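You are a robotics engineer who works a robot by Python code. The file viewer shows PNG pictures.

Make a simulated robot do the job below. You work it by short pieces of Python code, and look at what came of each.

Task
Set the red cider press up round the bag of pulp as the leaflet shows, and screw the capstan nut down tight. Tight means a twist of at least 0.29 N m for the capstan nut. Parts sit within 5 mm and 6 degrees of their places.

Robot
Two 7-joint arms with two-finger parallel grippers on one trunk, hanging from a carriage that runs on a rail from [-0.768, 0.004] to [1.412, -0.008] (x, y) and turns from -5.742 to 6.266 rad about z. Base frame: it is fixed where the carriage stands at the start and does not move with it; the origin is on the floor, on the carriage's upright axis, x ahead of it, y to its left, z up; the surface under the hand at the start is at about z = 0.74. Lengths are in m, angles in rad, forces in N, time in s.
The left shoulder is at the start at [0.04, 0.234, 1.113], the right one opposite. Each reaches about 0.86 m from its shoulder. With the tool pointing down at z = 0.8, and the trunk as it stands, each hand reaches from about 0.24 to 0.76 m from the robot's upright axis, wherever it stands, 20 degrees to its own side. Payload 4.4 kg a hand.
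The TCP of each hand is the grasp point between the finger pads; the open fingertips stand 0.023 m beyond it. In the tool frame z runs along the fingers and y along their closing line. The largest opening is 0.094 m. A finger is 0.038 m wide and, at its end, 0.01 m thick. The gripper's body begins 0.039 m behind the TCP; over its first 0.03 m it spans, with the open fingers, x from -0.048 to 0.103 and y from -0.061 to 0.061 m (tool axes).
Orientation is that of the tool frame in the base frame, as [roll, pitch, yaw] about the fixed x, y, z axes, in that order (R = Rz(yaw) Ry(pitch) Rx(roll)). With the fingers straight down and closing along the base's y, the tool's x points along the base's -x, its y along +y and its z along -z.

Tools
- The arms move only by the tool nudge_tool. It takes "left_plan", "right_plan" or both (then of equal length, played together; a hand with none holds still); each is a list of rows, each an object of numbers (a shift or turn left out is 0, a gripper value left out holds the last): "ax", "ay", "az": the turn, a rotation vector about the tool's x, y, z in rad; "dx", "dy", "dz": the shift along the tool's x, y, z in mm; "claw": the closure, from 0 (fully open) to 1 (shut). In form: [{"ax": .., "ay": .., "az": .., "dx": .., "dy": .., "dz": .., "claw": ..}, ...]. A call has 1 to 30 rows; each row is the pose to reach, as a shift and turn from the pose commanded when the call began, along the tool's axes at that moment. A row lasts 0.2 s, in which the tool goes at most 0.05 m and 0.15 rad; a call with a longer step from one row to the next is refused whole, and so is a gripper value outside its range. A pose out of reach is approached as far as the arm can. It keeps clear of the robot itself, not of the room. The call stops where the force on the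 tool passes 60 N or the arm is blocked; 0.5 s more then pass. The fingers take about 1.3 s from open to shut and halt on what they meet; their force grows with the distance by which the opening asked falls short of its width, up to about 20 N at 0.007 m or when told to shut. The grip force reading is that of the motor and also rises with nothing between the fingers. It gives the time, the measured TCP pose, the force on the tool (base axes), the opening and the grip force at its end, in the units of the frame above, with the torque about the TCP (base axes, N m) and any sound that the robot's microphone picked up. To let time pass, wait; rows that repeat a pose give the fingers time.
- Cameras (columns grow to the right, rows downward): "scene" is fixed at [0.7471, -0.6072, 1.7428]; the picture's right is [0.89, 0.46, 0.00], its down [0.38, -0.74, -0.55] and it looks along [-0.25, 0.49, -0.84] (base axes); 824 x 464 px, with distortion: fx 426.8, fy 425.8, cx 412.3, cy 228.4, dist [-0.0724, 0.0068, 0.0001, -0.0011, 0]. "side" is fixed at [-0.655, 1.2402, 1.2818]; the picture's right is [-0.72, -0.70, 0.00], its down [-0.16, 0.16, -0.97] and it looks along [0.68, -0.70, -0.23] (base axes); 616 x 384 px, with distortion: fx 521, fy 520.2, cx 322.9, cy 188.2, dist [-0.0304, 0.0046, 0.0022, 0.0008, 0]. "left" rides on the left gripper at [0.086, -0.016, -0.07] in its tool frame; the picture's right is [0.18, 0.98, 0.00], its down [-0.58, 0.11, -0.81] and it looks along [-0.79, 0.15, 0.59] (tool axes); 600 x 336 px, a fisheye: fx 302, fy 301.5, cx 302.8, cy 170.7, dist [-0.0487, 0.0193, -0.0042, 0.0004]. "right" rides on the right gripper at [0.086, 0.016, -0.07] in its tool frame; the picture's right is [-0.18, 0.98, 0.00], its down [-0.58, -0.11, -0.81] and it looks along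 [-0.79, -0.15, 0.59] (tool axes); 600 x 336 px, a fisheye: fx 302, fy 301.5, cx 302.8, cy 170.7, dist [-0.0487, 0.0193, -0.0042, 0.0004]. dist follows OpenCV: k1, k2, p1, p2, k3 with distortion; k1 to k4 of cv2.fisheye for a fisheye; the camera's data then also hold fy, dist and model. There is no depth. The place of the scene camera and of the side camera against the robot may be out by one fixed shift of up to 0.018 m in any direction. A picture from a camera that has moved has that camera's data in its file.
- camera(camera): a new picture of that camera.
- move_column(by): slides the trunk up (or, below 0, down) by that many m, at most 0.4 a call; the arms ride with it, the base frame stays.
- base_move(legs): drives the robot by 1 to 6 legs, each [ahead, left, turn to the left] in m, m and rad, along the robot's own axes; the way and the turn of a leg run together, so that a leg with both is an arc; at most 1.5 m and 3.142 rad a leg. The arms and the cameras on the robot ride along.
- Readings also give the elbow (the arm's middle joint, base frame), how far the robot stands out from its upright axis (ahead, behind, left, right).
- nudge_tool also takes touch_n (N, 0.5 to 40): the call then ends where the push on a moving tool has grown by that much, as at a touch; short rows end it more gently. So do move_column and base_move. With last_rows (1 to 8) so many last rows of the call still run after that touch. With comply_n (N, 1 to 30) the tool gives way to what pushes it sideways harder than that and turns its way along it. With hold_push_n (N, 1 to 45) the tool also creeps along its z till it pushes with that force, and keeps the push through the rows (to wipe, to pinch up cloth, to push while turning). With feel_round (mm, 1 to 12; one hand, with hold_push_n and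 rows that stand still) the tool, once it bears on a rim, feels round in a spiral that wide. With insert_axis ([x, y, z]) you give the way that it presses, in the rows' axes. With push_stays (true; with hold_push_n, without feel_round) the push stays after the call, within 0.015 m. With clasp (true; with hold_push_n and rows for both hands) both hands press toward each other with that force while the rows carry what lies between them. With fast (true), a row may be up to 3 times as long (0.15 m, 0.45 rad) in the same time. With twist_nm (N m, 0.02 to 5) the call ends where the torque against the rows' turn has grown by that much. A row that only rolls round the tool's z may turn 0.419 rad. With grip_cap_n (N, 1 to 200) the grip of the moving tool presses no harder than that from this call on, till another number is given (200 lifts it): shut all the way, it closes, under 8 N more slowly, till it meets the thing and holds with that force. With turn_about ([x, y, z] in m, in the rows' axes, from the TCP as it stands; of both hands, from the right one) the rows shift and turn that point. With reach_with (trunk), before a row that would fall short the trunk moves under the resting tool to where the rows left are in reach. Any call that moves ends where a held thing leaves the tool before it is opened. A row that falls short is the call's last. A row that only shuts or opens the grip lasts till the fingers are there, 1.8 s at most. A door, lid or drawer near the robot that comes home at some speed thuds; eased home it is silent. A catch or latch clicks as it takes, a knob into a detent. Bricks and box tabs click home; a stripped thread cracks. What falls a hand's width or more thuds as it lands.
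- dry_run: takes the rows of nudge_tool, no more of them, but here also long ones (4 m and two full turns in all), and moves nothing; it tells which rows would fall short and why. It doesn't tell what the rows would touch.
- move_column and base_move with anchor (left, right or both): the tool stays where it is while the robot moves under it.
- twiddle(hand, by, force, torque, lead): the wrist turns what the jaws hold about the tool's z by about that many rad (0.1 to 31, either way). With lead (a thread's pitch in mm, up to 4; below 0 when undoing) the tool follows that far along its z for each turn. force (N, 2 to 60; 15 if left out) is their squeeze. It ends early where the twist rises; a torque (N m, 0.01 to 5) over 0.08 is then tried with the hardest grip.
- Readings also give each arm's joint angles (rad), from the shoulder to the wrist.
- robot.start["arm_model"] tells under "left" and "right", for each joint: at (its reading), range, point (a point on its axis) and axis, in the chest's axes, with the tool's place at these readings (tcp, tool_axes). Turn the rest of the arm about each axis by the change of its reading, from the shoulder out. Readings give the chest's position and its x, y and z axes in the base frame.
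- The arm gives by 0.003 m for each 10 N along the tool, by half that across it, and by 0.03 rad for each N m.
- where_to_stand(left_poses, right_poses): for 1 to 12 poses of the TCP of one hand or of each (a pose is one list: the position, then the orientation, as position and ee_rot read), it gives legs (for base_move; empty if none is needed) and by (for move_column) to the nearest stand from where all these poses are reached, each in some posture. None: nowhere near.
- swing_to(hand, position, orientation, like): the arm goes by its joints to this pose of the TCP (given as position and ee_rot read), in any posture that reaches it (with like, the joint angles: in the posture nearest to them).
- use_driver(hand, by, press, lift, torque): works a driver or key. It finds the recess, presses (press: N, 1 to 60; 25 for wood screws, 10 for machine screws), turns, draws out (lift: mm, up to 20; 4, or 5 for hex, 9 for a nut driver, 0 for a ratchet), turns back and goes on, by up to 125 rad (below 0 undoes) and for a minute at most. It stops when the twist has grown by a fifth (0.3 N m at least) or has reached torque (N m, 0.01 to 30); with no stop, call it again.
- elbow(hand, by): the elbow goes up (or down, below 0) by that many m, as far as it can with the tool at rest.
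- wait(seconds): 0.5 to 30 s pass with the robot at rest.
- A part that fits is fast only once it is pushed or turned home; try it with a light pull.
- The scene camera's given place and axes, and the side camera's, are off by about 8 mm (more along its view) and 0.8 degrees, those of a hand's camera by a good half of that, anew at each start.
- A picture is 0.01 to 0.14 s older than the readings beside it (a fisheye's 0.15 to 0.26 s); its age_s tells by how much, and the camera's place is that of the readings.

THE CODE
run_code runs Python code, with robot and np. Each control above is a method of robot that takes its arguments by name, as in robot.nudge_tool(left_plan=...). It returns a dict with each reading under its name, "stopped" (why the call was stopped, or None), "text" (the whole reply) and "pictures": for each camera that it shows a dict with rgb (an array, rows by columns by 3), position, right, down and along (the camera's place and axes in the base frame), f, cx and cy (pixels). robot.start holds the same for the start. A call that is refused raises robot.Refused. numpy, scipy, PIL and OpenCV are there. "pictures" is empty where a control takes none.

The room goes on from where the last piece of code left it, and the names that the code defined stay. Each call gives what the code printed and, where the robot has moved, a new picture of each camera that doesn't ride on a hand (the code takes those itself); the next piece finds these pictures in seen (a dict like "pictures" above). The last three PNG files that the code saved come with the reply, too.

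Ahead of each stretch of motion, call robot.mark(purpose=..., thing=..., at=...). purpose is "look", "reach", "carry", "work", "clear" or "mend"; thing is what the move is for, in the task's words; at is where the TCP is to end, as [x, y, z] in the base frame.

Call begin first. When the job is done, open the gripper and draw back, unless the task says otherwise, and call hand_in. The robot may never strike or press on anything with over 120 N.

Request:
begin()

```text
The code runs in /workdir/runs/start0.
time: 0.0
left_position: [0.4375, 0.2965, 1.1209]
left_ee_rot: [-3.141, -0.001, -3.141]
left_ft_force: [0.2, 1.0, -0.1]
left_ft_torque: [-0.01, -0.01, -0.01]
left_finger_gap: 0.0941
left_grasp_force: 0.0
left_joint angles: [1.623, 0.997, -1.117, 1.986, 1.815, -2.011, 1.051]
left_elbow: [0.2666, 0.531, 1.1392]
right_position: [0.494, -0.1439, 1.1211]
right_ee_rot: [3.141, 0.001, 3.141]
right_ft_force: [0.5, 0.2, 0.0]
right_ft_torque: [0.03, 0.02, -0.01]
right_finger_gap: 0.0938
right_grasp_force: 0.1
right_joint angles: [1.618, 0.565, -1.138, 1.768, -1.433, 2.011, -1.899]
right_elbow: [0.3715, -0.4107, 1.139]
trunk travel left (down, up): [-0.25, 0.52]
robot x, y, heading: [0.0001, 0.0015, -0.0]
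stands out: [0.543, 0.094, 0.612, 0.489]
chest position: [0.001, -0.0007, 1.1128]
chest axes: [[1.0, 0.0, 0.0], [0.0, 1.0, 0.0], [0.0, 0.0, 1.0]]
at 0 s; pictures: scene, side
```

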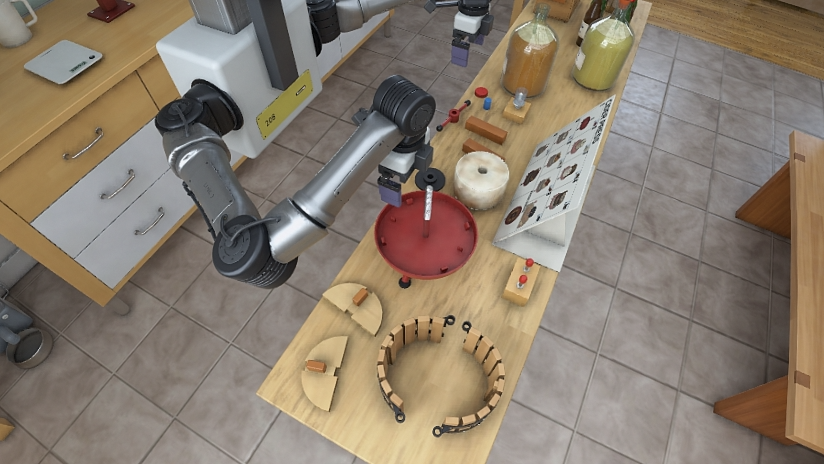

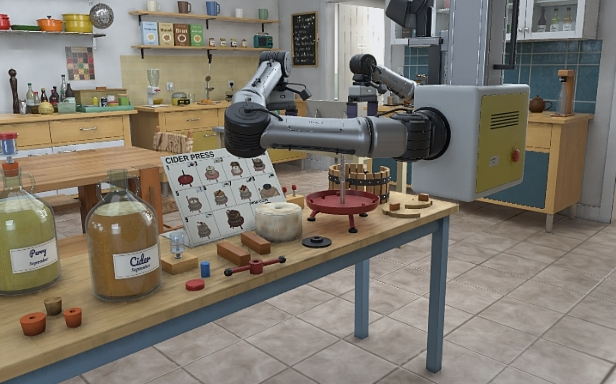

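```python
from PIL import Image
import cv2, json
print(robot.start.keys())
print(robot.start['text'] if 'text' in robot.start else '')
P={}
for c in ['scene','side','left','right']:
    r=robot.camera(camera=c)
    p=r['pictures'][c]; P[c]=p
    print(c,{k:v for k,v in p.items() if k!='rgb'})
def up(im,s): return Image.fromarray(im).resize((int(im.shape[1]*s),int(im.shape[0]*s)),Image.LANCZOS)
up(P['left']['rgb'],2).save('l.png'); up(P['right']['rgb'],2).save('r.png')
up(P['scene']['rgb'][0:464,240:680],3).save('s.png')
print(robot.start['arm_model'])
```

```text
dict_keys(['stopped', 'text', 'time', 'left_position', 'left_ee_rot', 'left_ft_force', 'left_ft_torque', 'left_finger_gap', 'left_grasp_force', 'left_joint angles', 'left_elbow', 'right_position', 'right_ee_rot', 'right_ft_force', 'right_ft_torque', 'right_finger_gap', 'right_grasp_force', 'right_joint angles', 'right_elbow', 'trunk travel left (down, up)', 'robot x, y, heading', 'stands out', 'chest position', 'chest axes', 'pictures', 'arm_model'])
time: 0.0
left_position: [0.4375, 0.2965, 1.1209]
left_ee_rot: [-3.141, -0.001, -3.141]
left_ft_force: [0.2, 1.0, -0.1]
left_ft_torque: [-0.01, -0.01, -0.01]
left_finger_gap: 0.0941
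left_grasp_force: 0.0
left_joint angles: [1.623, 0.997, -1.117, 1.986, 1.815, -2.011, 1.051]
left_elbow: [0.2666, 0.531, 1.1392]
right_position: [0.494, -0.1439, 1.1211]
right_ee_rot: [3.141, 0.001, 3.141]
right_ft_force: [0.5, 0.2, 0.0]
right_ft_torque: [0.03, 0.02, -0.01]
right_finger_gap: 0.0938
right_grasp_force: 0.1
right_joint angles: [1.618, 0.565, -1.138, 1.768, -1.433, 2.011, -1.899]
right_elbow: [0.3715, -0.4107, 1.139]
trunk travel left (down, up): [-0.25, 0.52]
robot x, y, heading: [0.0001, 0.0015, -0.0]
stands out: [0.543, 0.094, 0.612, 0.489]
chest position: [0.001, -0.0007, 1.1128]
chest axes: [[1.0, 0.0, 0.0], [0.0, 1.0, 0.0], [0.0, 0.0, 1.0]]
scene {'position': array([ 0.7471, -0.6072,  1.7428]), 'right': array([0.889 , 0.4578, 0.    ]), 'down': array([ 0.3835, -0.7448, -0.5461]), 'along': array([-0.25  ,  0.4855, -0.8377]), 'f': 426.8, 'cx': 412.3, 'cy': 228.4, 'fy': 425.8, 'dist': array([-0.0724,  0.0068,  0.0001, -0.0011,  0.    ]), 'model': 'radial', 'age_s': 0.083}
side {'position': array([-0.655 ,  1.2402,  1.2818]), 'right': array([-0.7166, -0.6975,  0.    ]), 'down': array([-0.1604,  0.1648, -0.9732]), 'along': array([ 0.6788, -0.6974, -0.23  ]), 'f': 521.0, 'cx': 322.9, 'cy': 188.2, 'fy': 520.2, 'dist': array([-0.0304,  0.0046,  0.0022,  0.0008,  0.    ]), 'model': 'radial', 'age_s': 0.08}
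left {'position': array([0.352 , 0.2795, 1.1891]), 'right': array([-1.862e-01,  9.825e-01,  9.000e-04]), 'down': array([0.5813, 0.1095, 0.8063]), 'along': array([ 0.792 ,  0.1507, -0.5915]), 'f': 302.0, 'cx': 302.8, 'cy': 170.7, 'fy': 301.5, 'dist': array([-0.0487,  0.0193, -0.0042,  0.0004]), 'model': 'fisheye', 'age_s': 0.221}
right {'position': array([ 0.4095, -0.1289,  1.1918]), 'right': array([ 1.842e-01,  9.829e-01, -8.000e-04]), 'down': array([ 0.5817, -0.1083,  0.8061]), 'along': array([ 0.7923, -0.1489, -0.5917]), 'f': 302.0, 'cx': 302.8, 'cy': 170.7, 'fy': 301.5, 'dist': array([-0.0487,  0.0193, -0.0042,  0.0004]), 'model': 'fisheye', 'age_s': 0.215}
{'left': {'at': [1.62281, 0.99623, -1.11719, 1.98584, 1.81462, -2.0101, 1.05139], 'range': [[-1.15192, 2.96706], [-0.40143, 2.56563], [-2.56563, 2.56563], [0.03491, 2.51327], [-2.86234, 2.86234], [-2.00713, 2.00713], [-3.00197, 3.00197]], 'point': [[0.04, 0.1614, 0.0], [0.04, 0.2343, 0.0], [0.101, 0.3287, 0.0032], [0.2661, 0.5334, 0.0255], [0.3377, 0.4695, 0.0766], [0.4372, 0.2956, 0.1707], [0.4372, 0.2956, 0.1157]], 'axis': [[0.0, -1.0, 0.0], [-0.0521, 0.0, 0.9986], [-0.5427, -0.8394, -0.0283], [0.4142, -0.2382, -0.8785], [-0.4498, 0.7855, -0.425], [-0.8679, -0.4968, 0.0003], [0.0004, -0.0001, 1.0]], 'slides': [False, False, False, False, False, False, False], 'tcp': [0.4372, 0.2956, 0.0087], 'tool_axes': [[-1.0, -0.0004, 0.0004], [-0.0004, 1.0, 0.0001], [-0.0004, 0.0001, -1.0]]}, 'right': {'at': [1.61705, 0.56601, -1.1383, 1.76837, -1.43204, 2.00992, -1.89979], 'range': [[-1.15192, 2.96706], [-0.40143, 2.56563], [-2.56563, 2.56563], [0.03491, 2.51327], [-2.86234, 2.86234], [-2.00713, 2.00713], [-3.00197, 3.00197]], 'point': [[0.04, -0.1614, 0.0], [0.04, -0.2344, 0.0], [0.1347, -0.2946, 0.0044], [0.3704, -0.4112,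 0.0285], [0.4295, -0.3337, 0.0766], [0.4942, -0.1441, 0.1707], [0.4942, -0.1441, 0.1157]], 'axis': [[0.0, -1.0, 0.0], [0.0463, 0.0, -0.9989], [0.8431, -0.5363, 0.0391], [-0.2666, -0.3538, 0.8965], [0.2924, 0.8567, 0.425], [-0.9464, 0.3229, 0.0002], [-0.0003, -0.0001, -1.0]], 'slides': [False, False, False, False, False, False, False], 'tcp': [0.4942, -0.1441, 0.0087], 'tool_axes': [[-1.0, -0.0002, 0.0003], [-0.0002, 1.0, -0.0001], [-0.0003, -0.0001, -1.0]]}}
at 0 s; pictures: l.png, r.png, s.png
```

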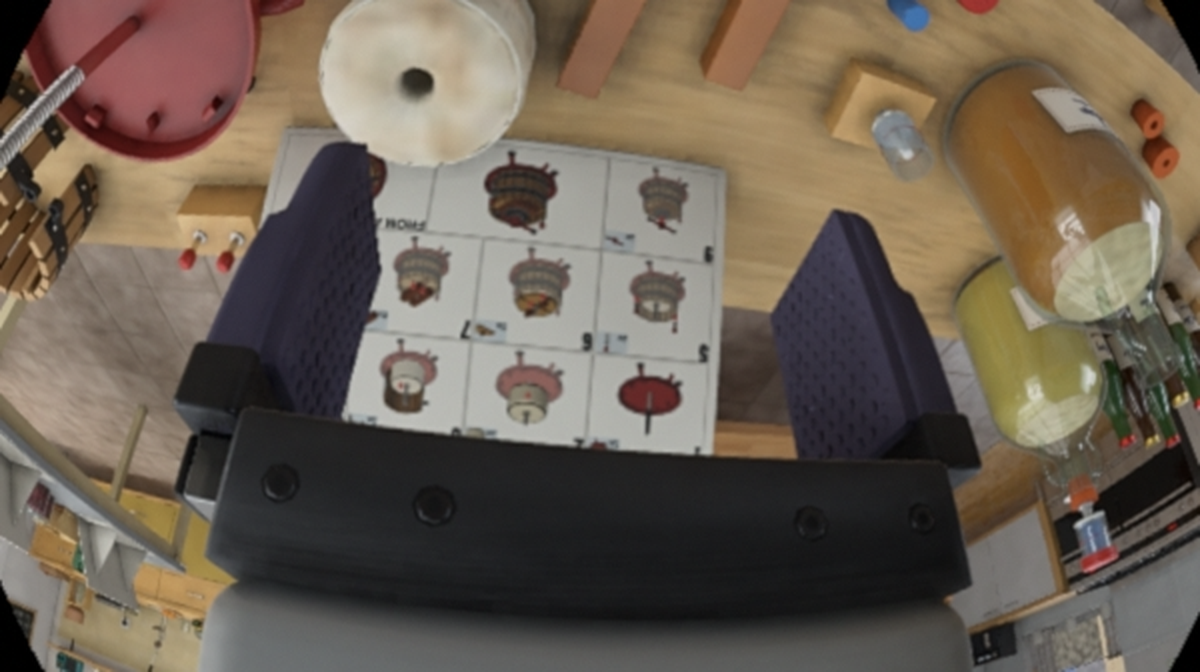

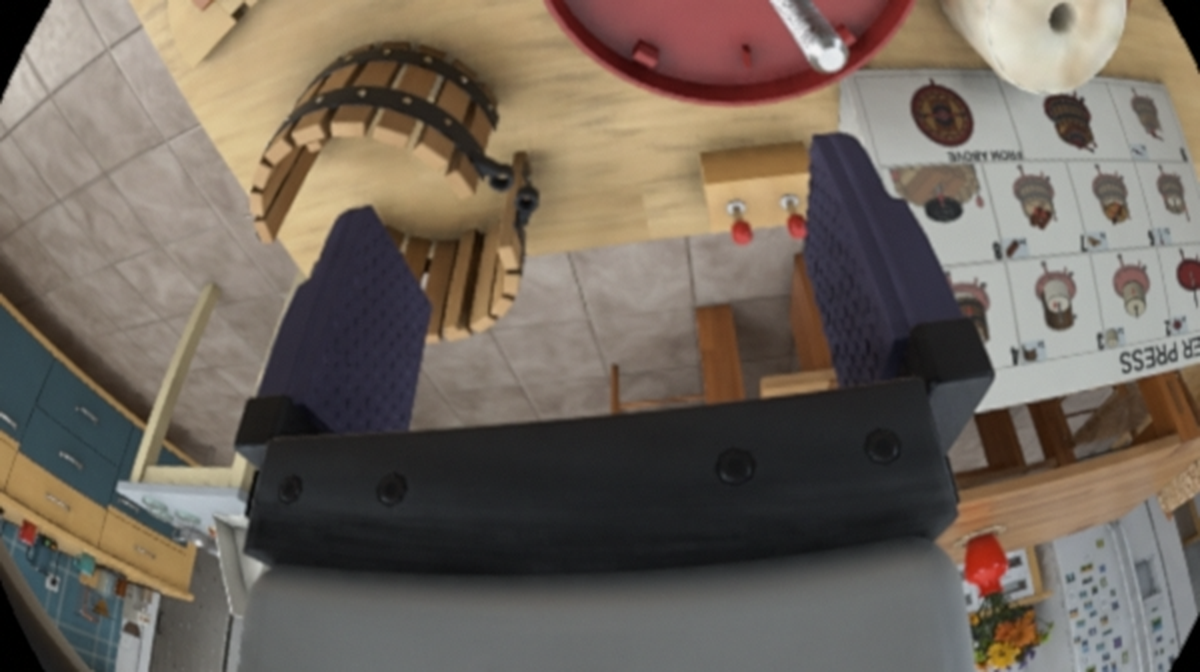

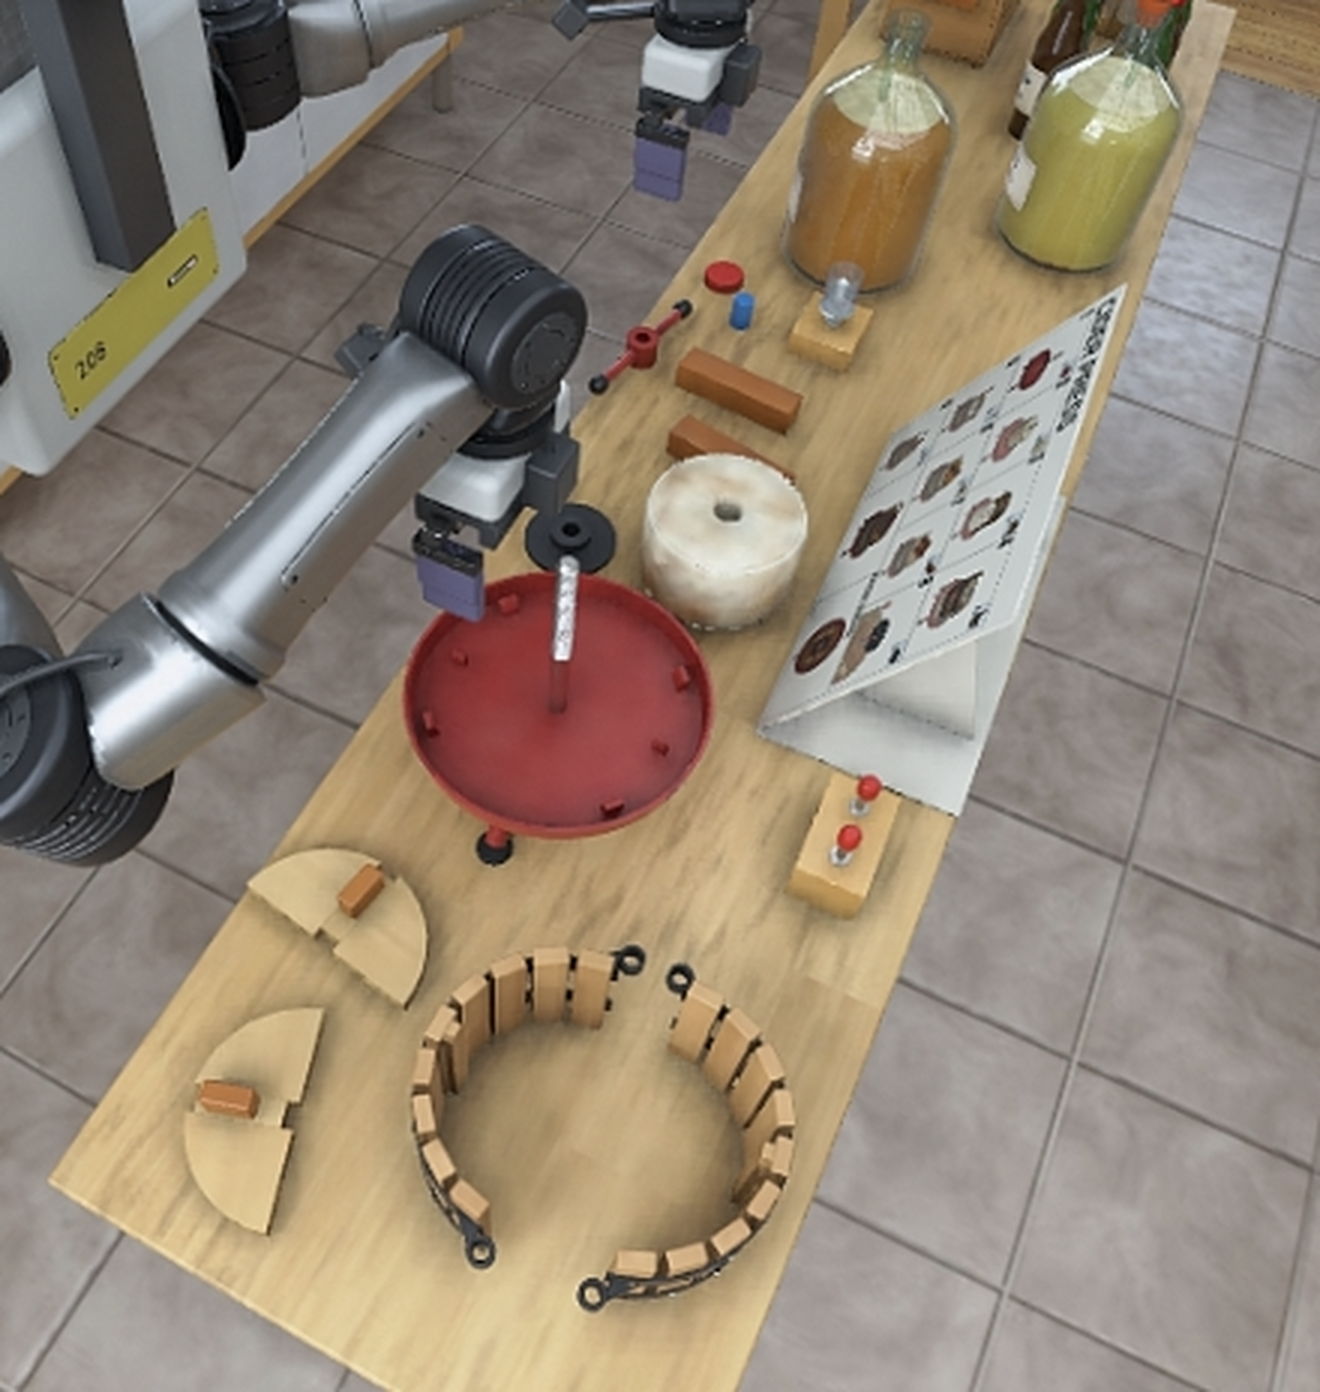

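```python
from scipy.spatial.transform import Rotation as Rot
def grab(c,n=1):
    ims=[]
    for i in range(n):
        p=robot.camera(camera=c)['pictures'][c]; ims.append(p['rgb'].astype(np.float32))
    p=dict(p); p['rgb']=np.clip(np.mean(ims,0)+.5,0,255).astype(np.uint8); p['name']=c
    return p
def KD(p): return np.array([[p['f'],0,p['cx']],[0,p['fy'],p['cy']],[0,0,1.]]),np.array(p['dist'],float)
def Rc(p):
    M=np.array([p['right'],p['down'],p['along']],float); U,S,V=np.linalg.svd(M); return U@V
def proj(p,X):
    X=np.atleast_2d(np.array(X,float)); Xc=(X-p['position'])@Rc(p).T; K,D=KD(p)
    if p['model']=='fisheye':
        r=np.hypot(Xc[:,0],Xc[:,1]); th=np.arctan2(r,Xc[:,2]); td=th*(1+D[0]*th**2+D[1]*th**4+D[2]*th**6+D[3]*th**8)
        s=td/np.maximum(r,1e-12); return np.c_[K[0,0]*Xc[:,0]*s+K[0,2],K[1,1]*Xc[:,1]*s+K[1,2]]
    return cv2.projectPoints(Xc,np.zeros(3),np.zeros(3),K,D)[0].reshape(-1,2)
def ray(p,uv):
    uv=np.atleast_2d(np.array(uv,float)); K,D=KD(p)
    if p['model']=='fisheye':
        x=(uv[:,0]-K[0,2])/K[0,0]; y=(uv[:,1]-K[1,2])/K[1,1]; td=np.hypot(x,y); th=td.copy()
        for i in range(20):
            th=th-(th*(1+D[0]*th**2+D[1]*th**4+D[2]*th**6+D[3]*th**8)-td)/(1+3*D[0]*th**2+5*D[1]*th**4+7*D[2]*th**6+9*D[3]*th**8)
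        s=np.sin(th)/np.maximum(td,1e-12); d=np.c_[x*s,y*s,np.cos(th)]
    else:
        n=cv2.undistortPointsIter(uv.reshape(-1,1,2),K,D,None,None,(cv2.TERM_CRITERIA_COUNT|cv2.TERM_CRITERIA_EPS,50,1e-9)).reshape(-1,2); d=np.c_[n,np.ones(len(n))]
    d=d@Rc(p); return d/np.linalg.norm(d,axis=1,keepdims=True)
def onz(p,uv,z):
    d=ray(p,uv); t=(z-p['position'][2])/d[:,2]; return p['position']+d*t[:,None]
def tri(obs):
    A=np.zeros((3,3));b=np.zeros(3)
    for p,uv in obs:
        d=ray(p,uv)[0]; M=np.eye(3)-np.outer(d,d); A+=M; b+=M@p['position']
    X=np.linalg.solve(A,b); return X,[np.round(proj(p,X)[0]-np.array(uv),1) for p,uv in obs]
from PIL import ImageDraw
def crop(p,x0,y0,x1,y1,s,fn,grid=True,pts=None,lines=None,step=None):
    im=Image.fromarray(p['rgb'][y0:y1,x0:x1]).resize((int((x1-x0)*s),int((y1-y0)*s)),Image.BICUBIC)
    d=ImageDraw.Draw(im)
    T=lambda u,v:((u-x0+.5)*s,(v-y0+.5)*s)
    if grid:
        st=step or (10 if s>=5 else 20)
        for x in range((x0//st+1)*st,x1,st):
            X=T(x,0)[0]; d.line([(X,0),(X,8)],fill=(255,255,0)); d.text((X+2,8),str(x),fill=(0,255,255))
        for y in range((y0//st+1)*st,y1,st):
            Y=T(0,y)[1]; d.line([(0,Y),(8,Y)],fill=(255,255,0)); d.text((10,Y-4),str(y),fill=(0,255,255))
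    if pts is not None:
        for u,v in pts:
            X,Y=T(u,v); d.ellipse([X-2,Y-2,X+2,Y+2],outline=(0,255,0))
    if lines is not None:
        for L in lines: d.line([T(u,v) for u,v in L],fill=(0,255,0),width=1)
    im.save(fn); return im
P0={c:grab(c,8) for c in ['scene','side','left','right']}
crop(P0['side'],155,140,295,250,9,'a.png',grid=False)
im=crop(P0['left'],120,50,380,240,5,'b.png',grid=False); im.rotate(180).save('b.png')
im=crop(P0['right'],410,20,600,220,6,'c.png',grid=False); im.rotate(180).save('c.png')
```

```text
at 0 s; pictures: a.png, b.png, c.png
```

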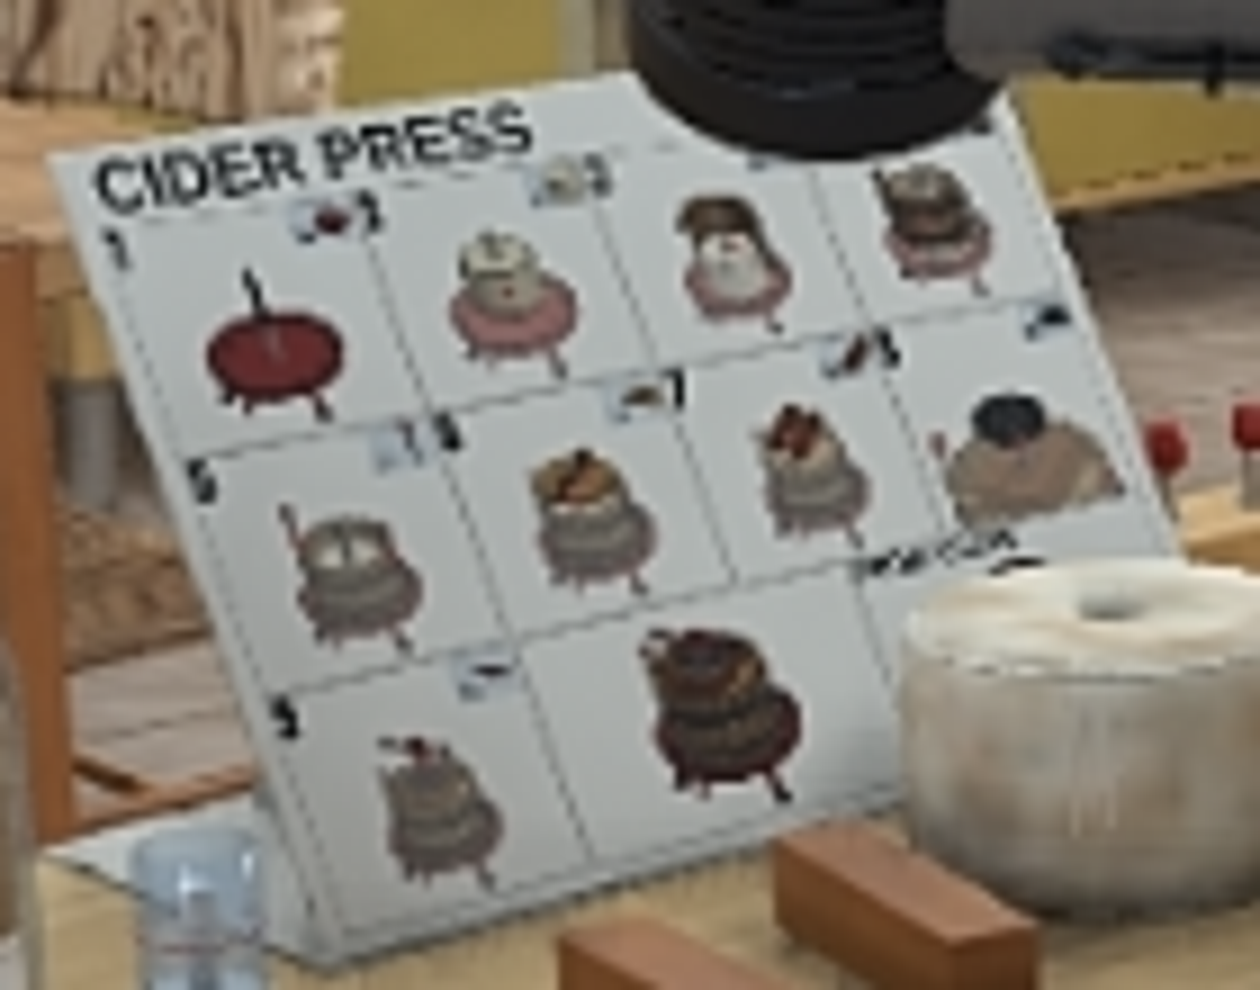

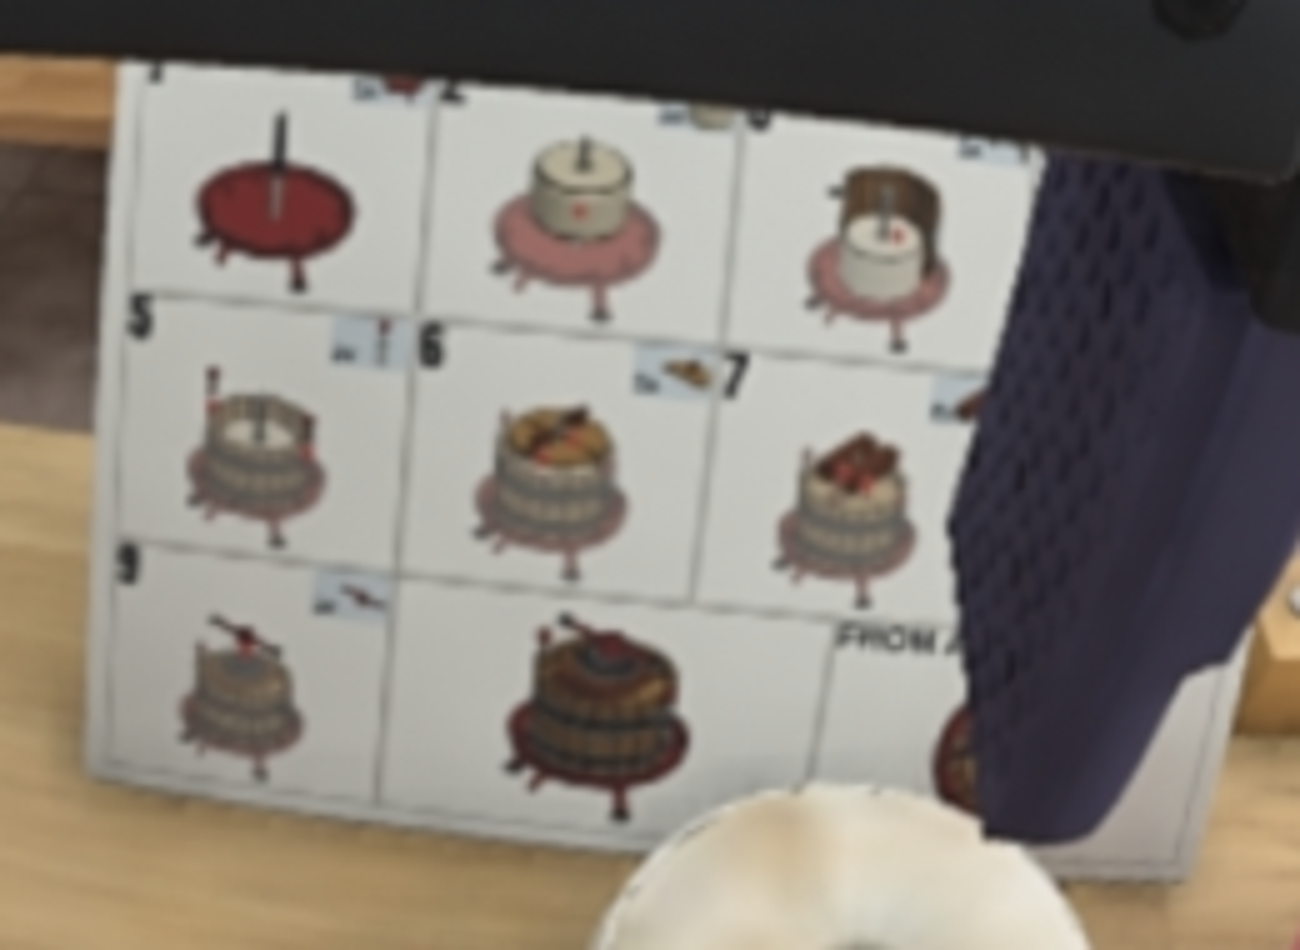

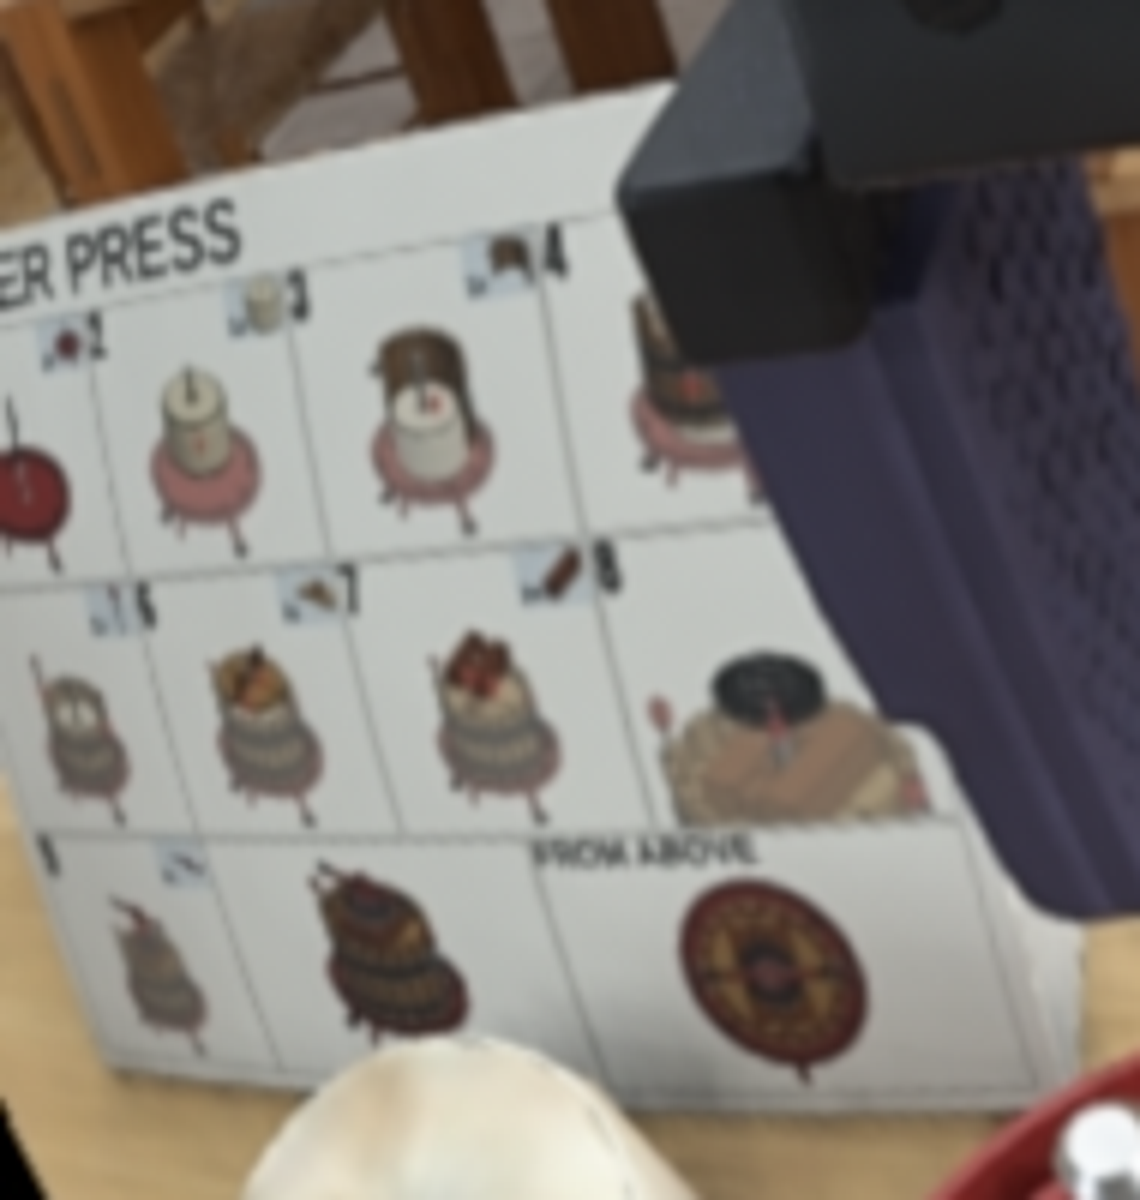

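```python
crop(P0['scene'],365,140,515,300,8,'a.png')
crop(P0['side'],270,140,440,260,8,'b.png')
crop(P0['scene'],365,300,515,450,8,'c.png')
```

```text
at 0 s; pictures: a.png, b.png, c.png
```

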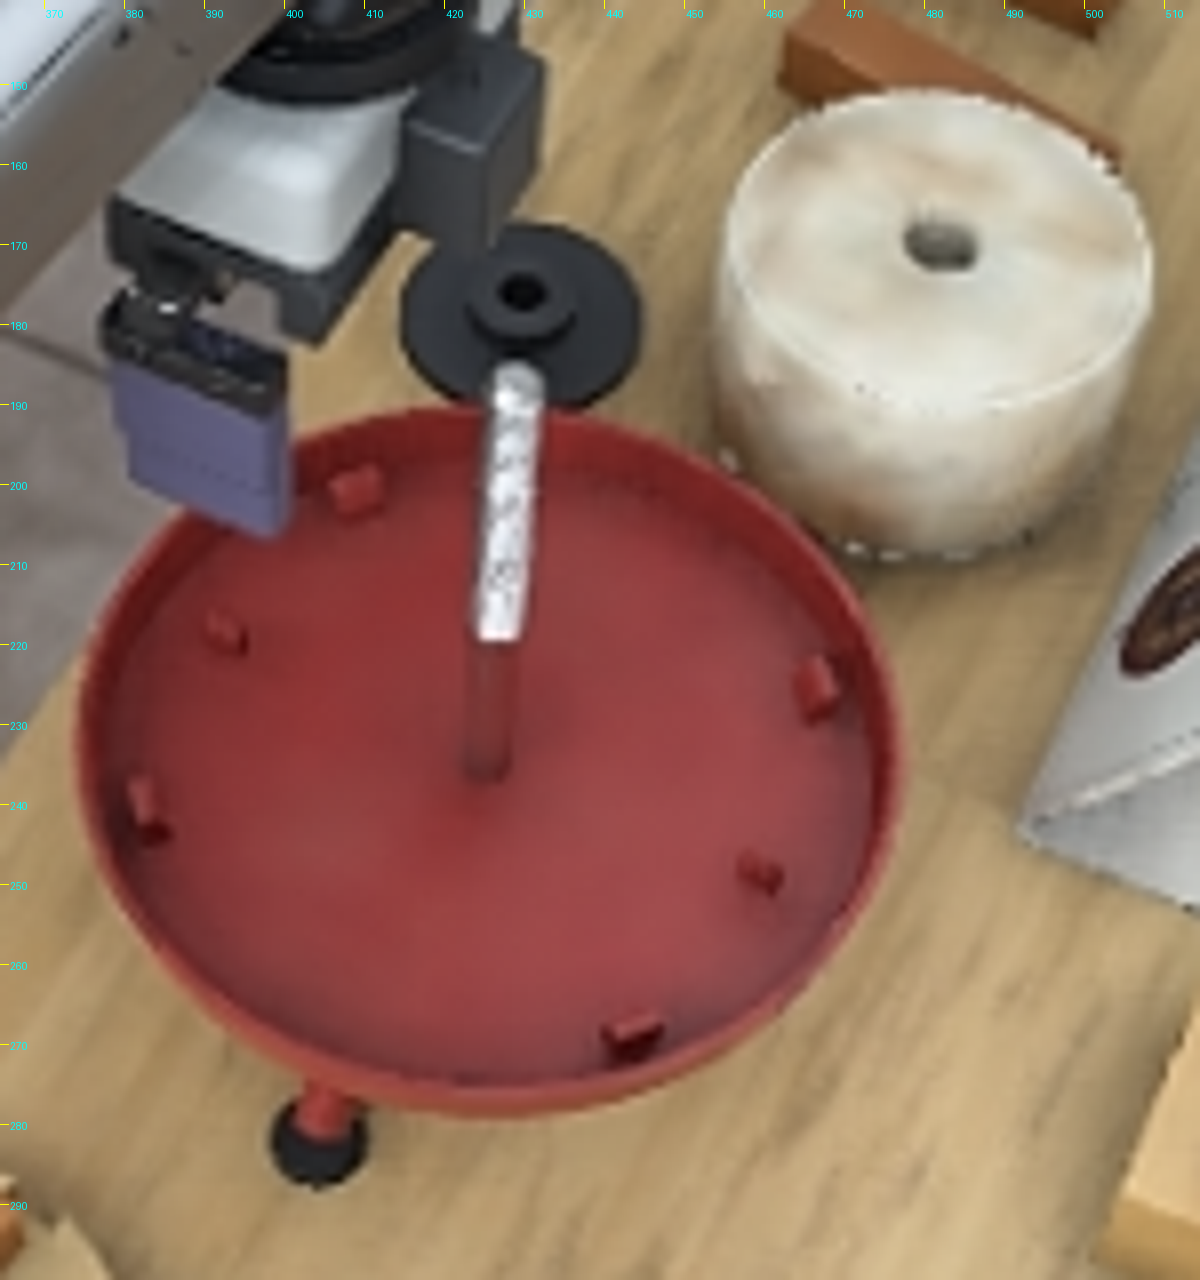

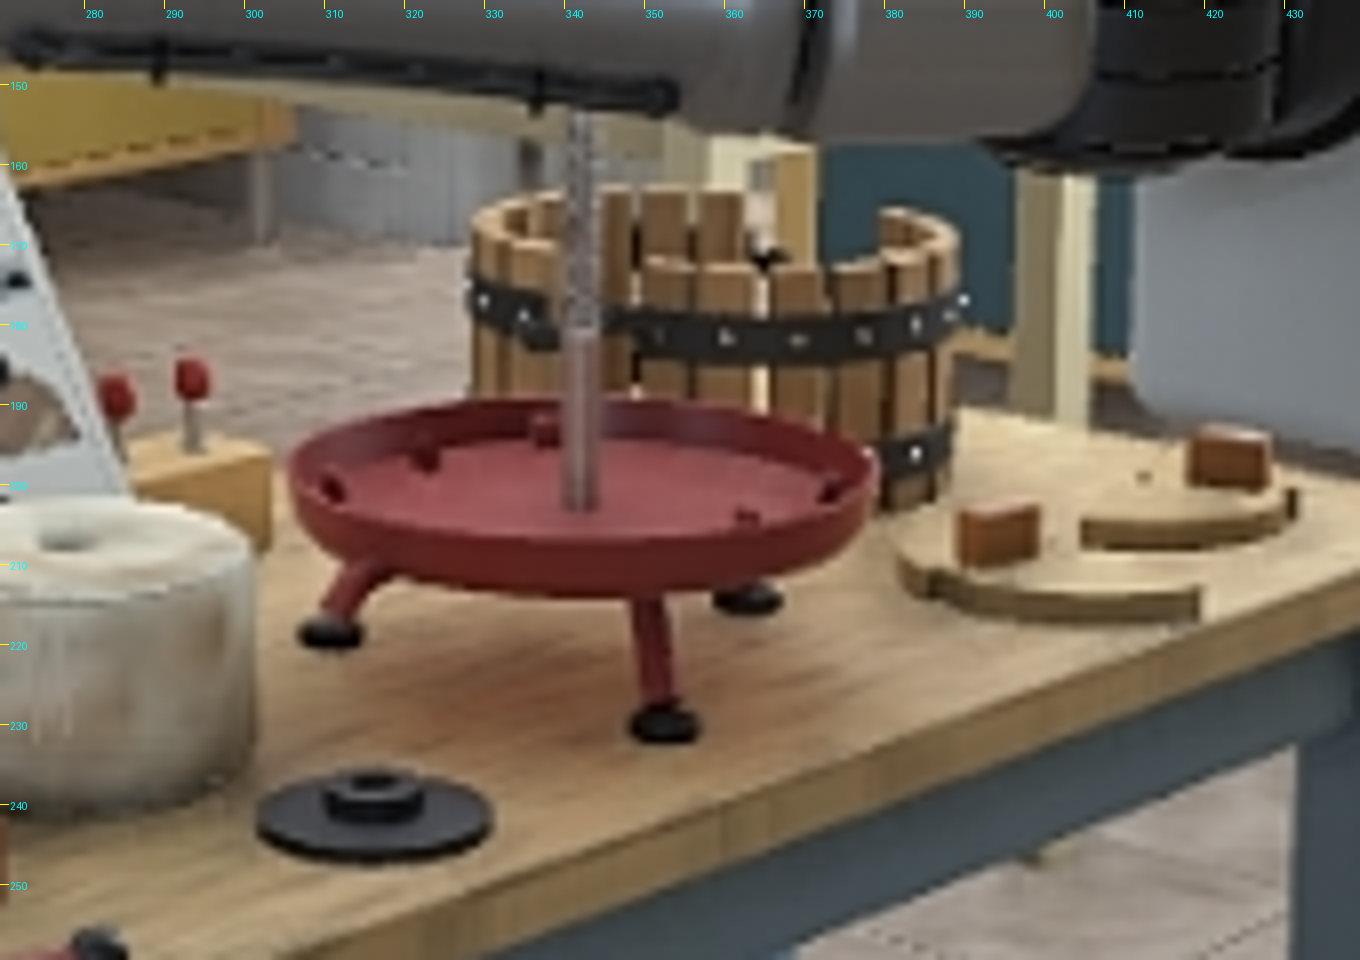

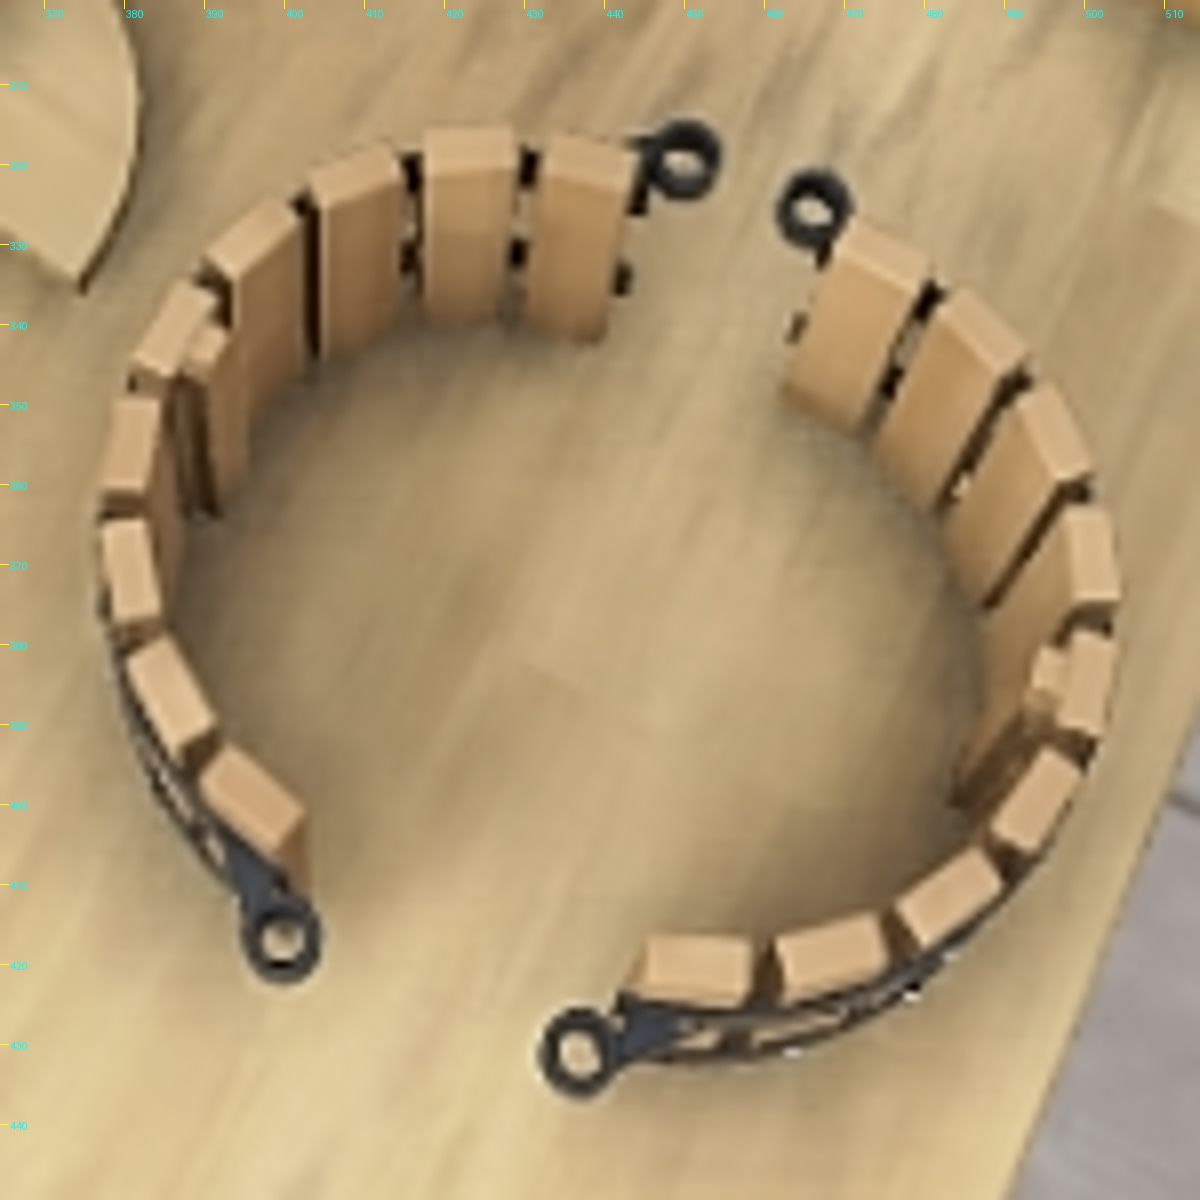

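```python
crop(P0['scene'],290,270,420,420,8,'a.png')
crop(P0['scene'],420,75,550,175,10,'b.png')
crop(P0['side'],150,195,340,300,7,'c.png')
```

```text
at 0 s; pictures: a.png, b.png, c.png
```

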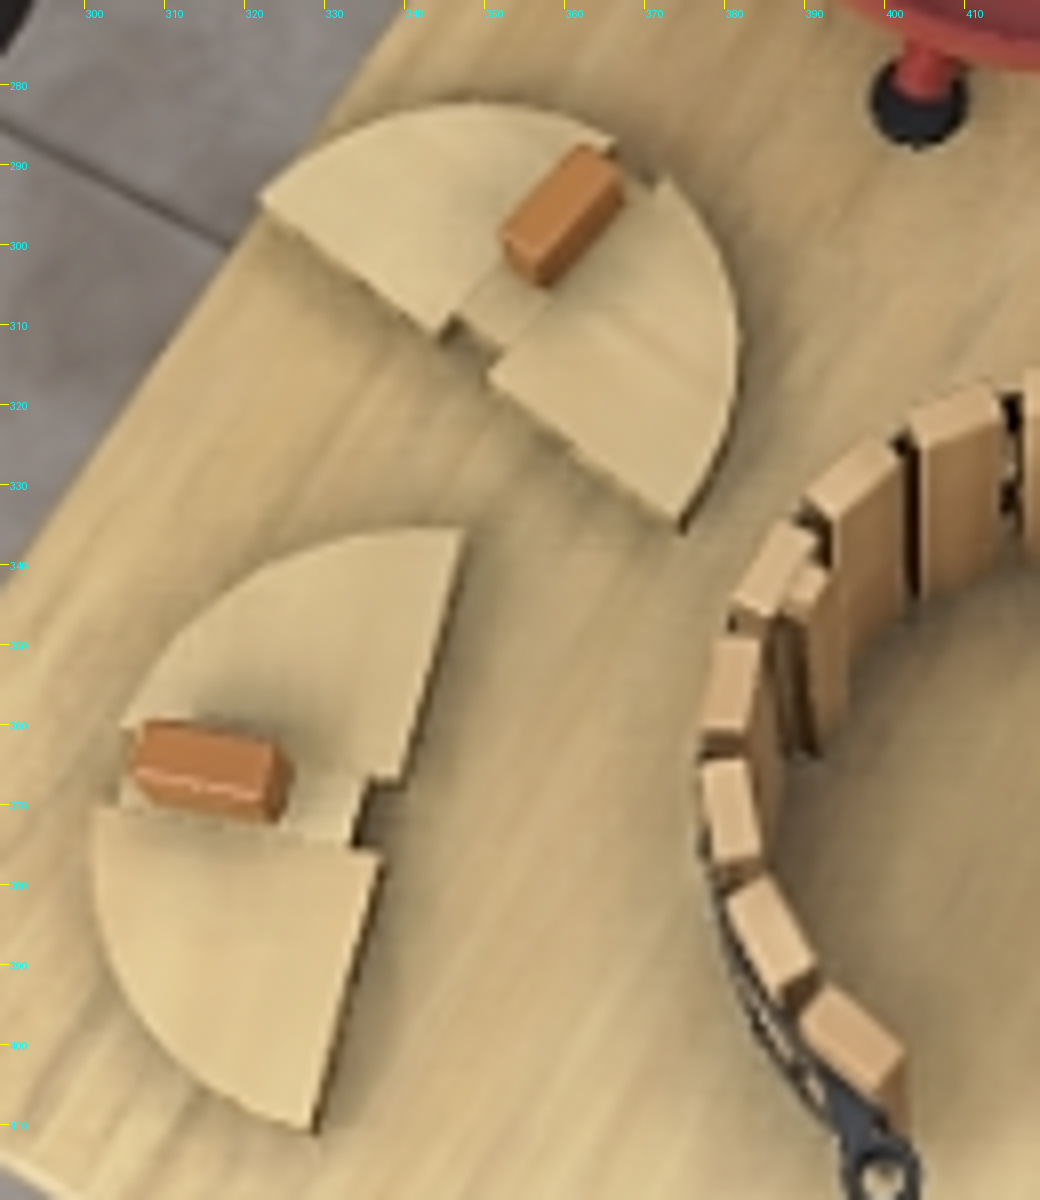

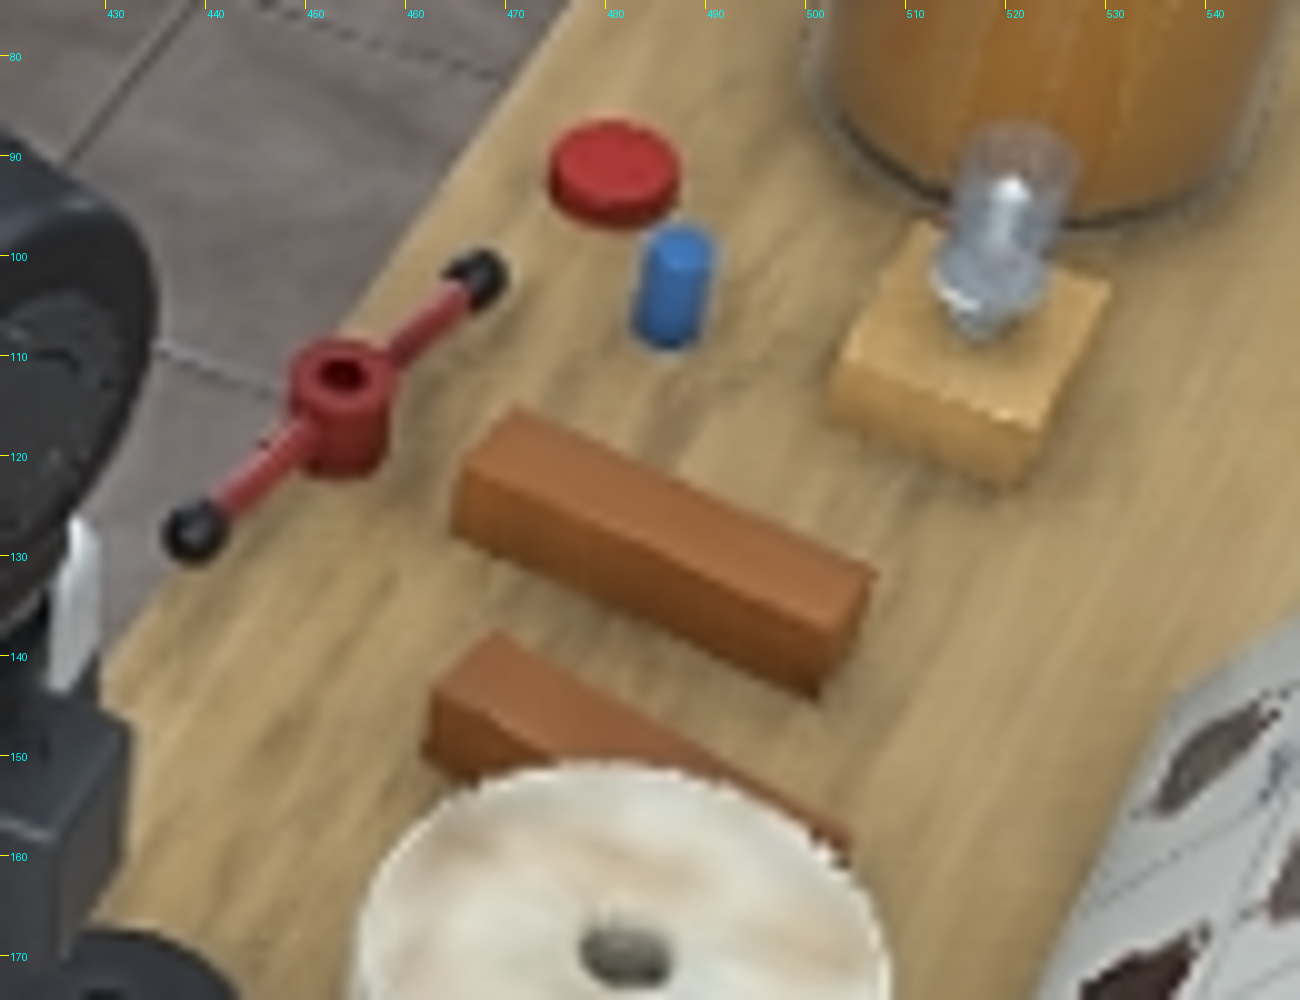

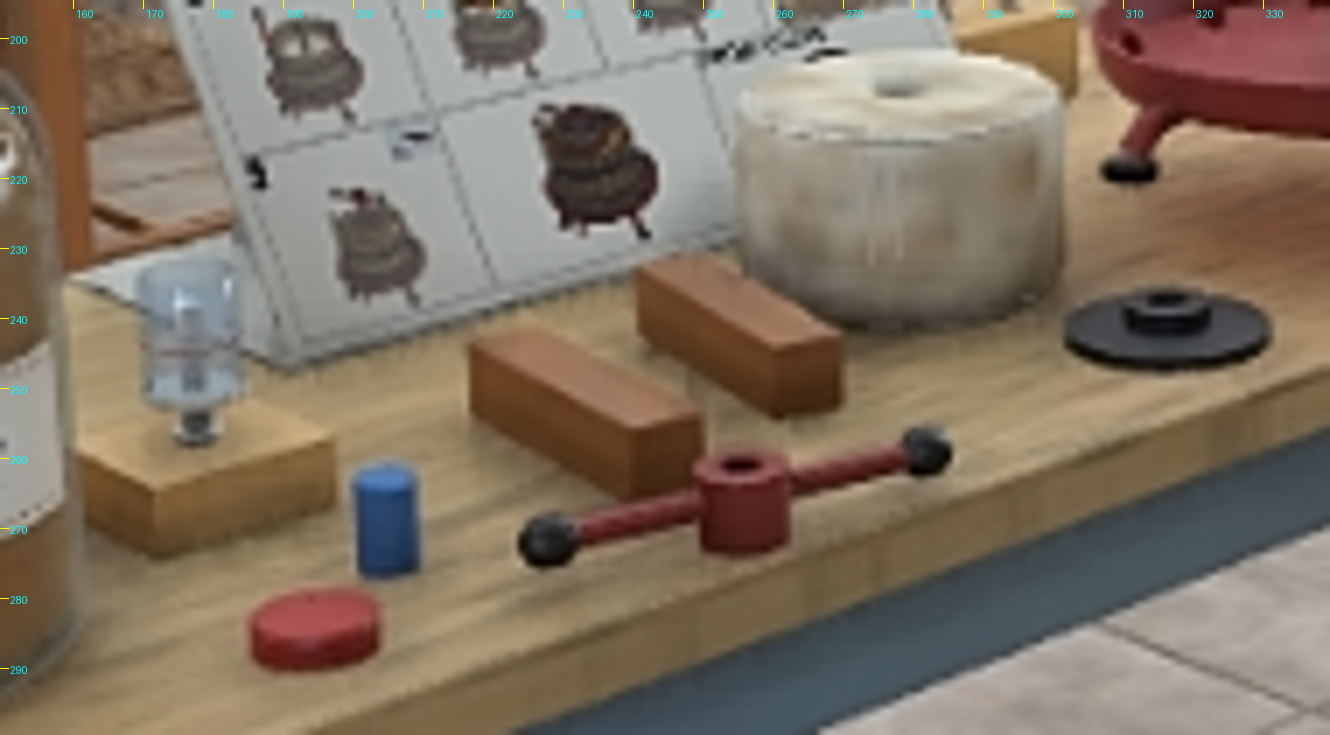

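```python
crop(P0['right'],110,0,290,180,7,'a.png')
crop(P0['right'],260,0,460,140,7,'b.png')
crop(P0['left'],0,0,280,160,5,'c.png')
```

```text
at 0 s; pictures: a.png, b.png, c.png
```

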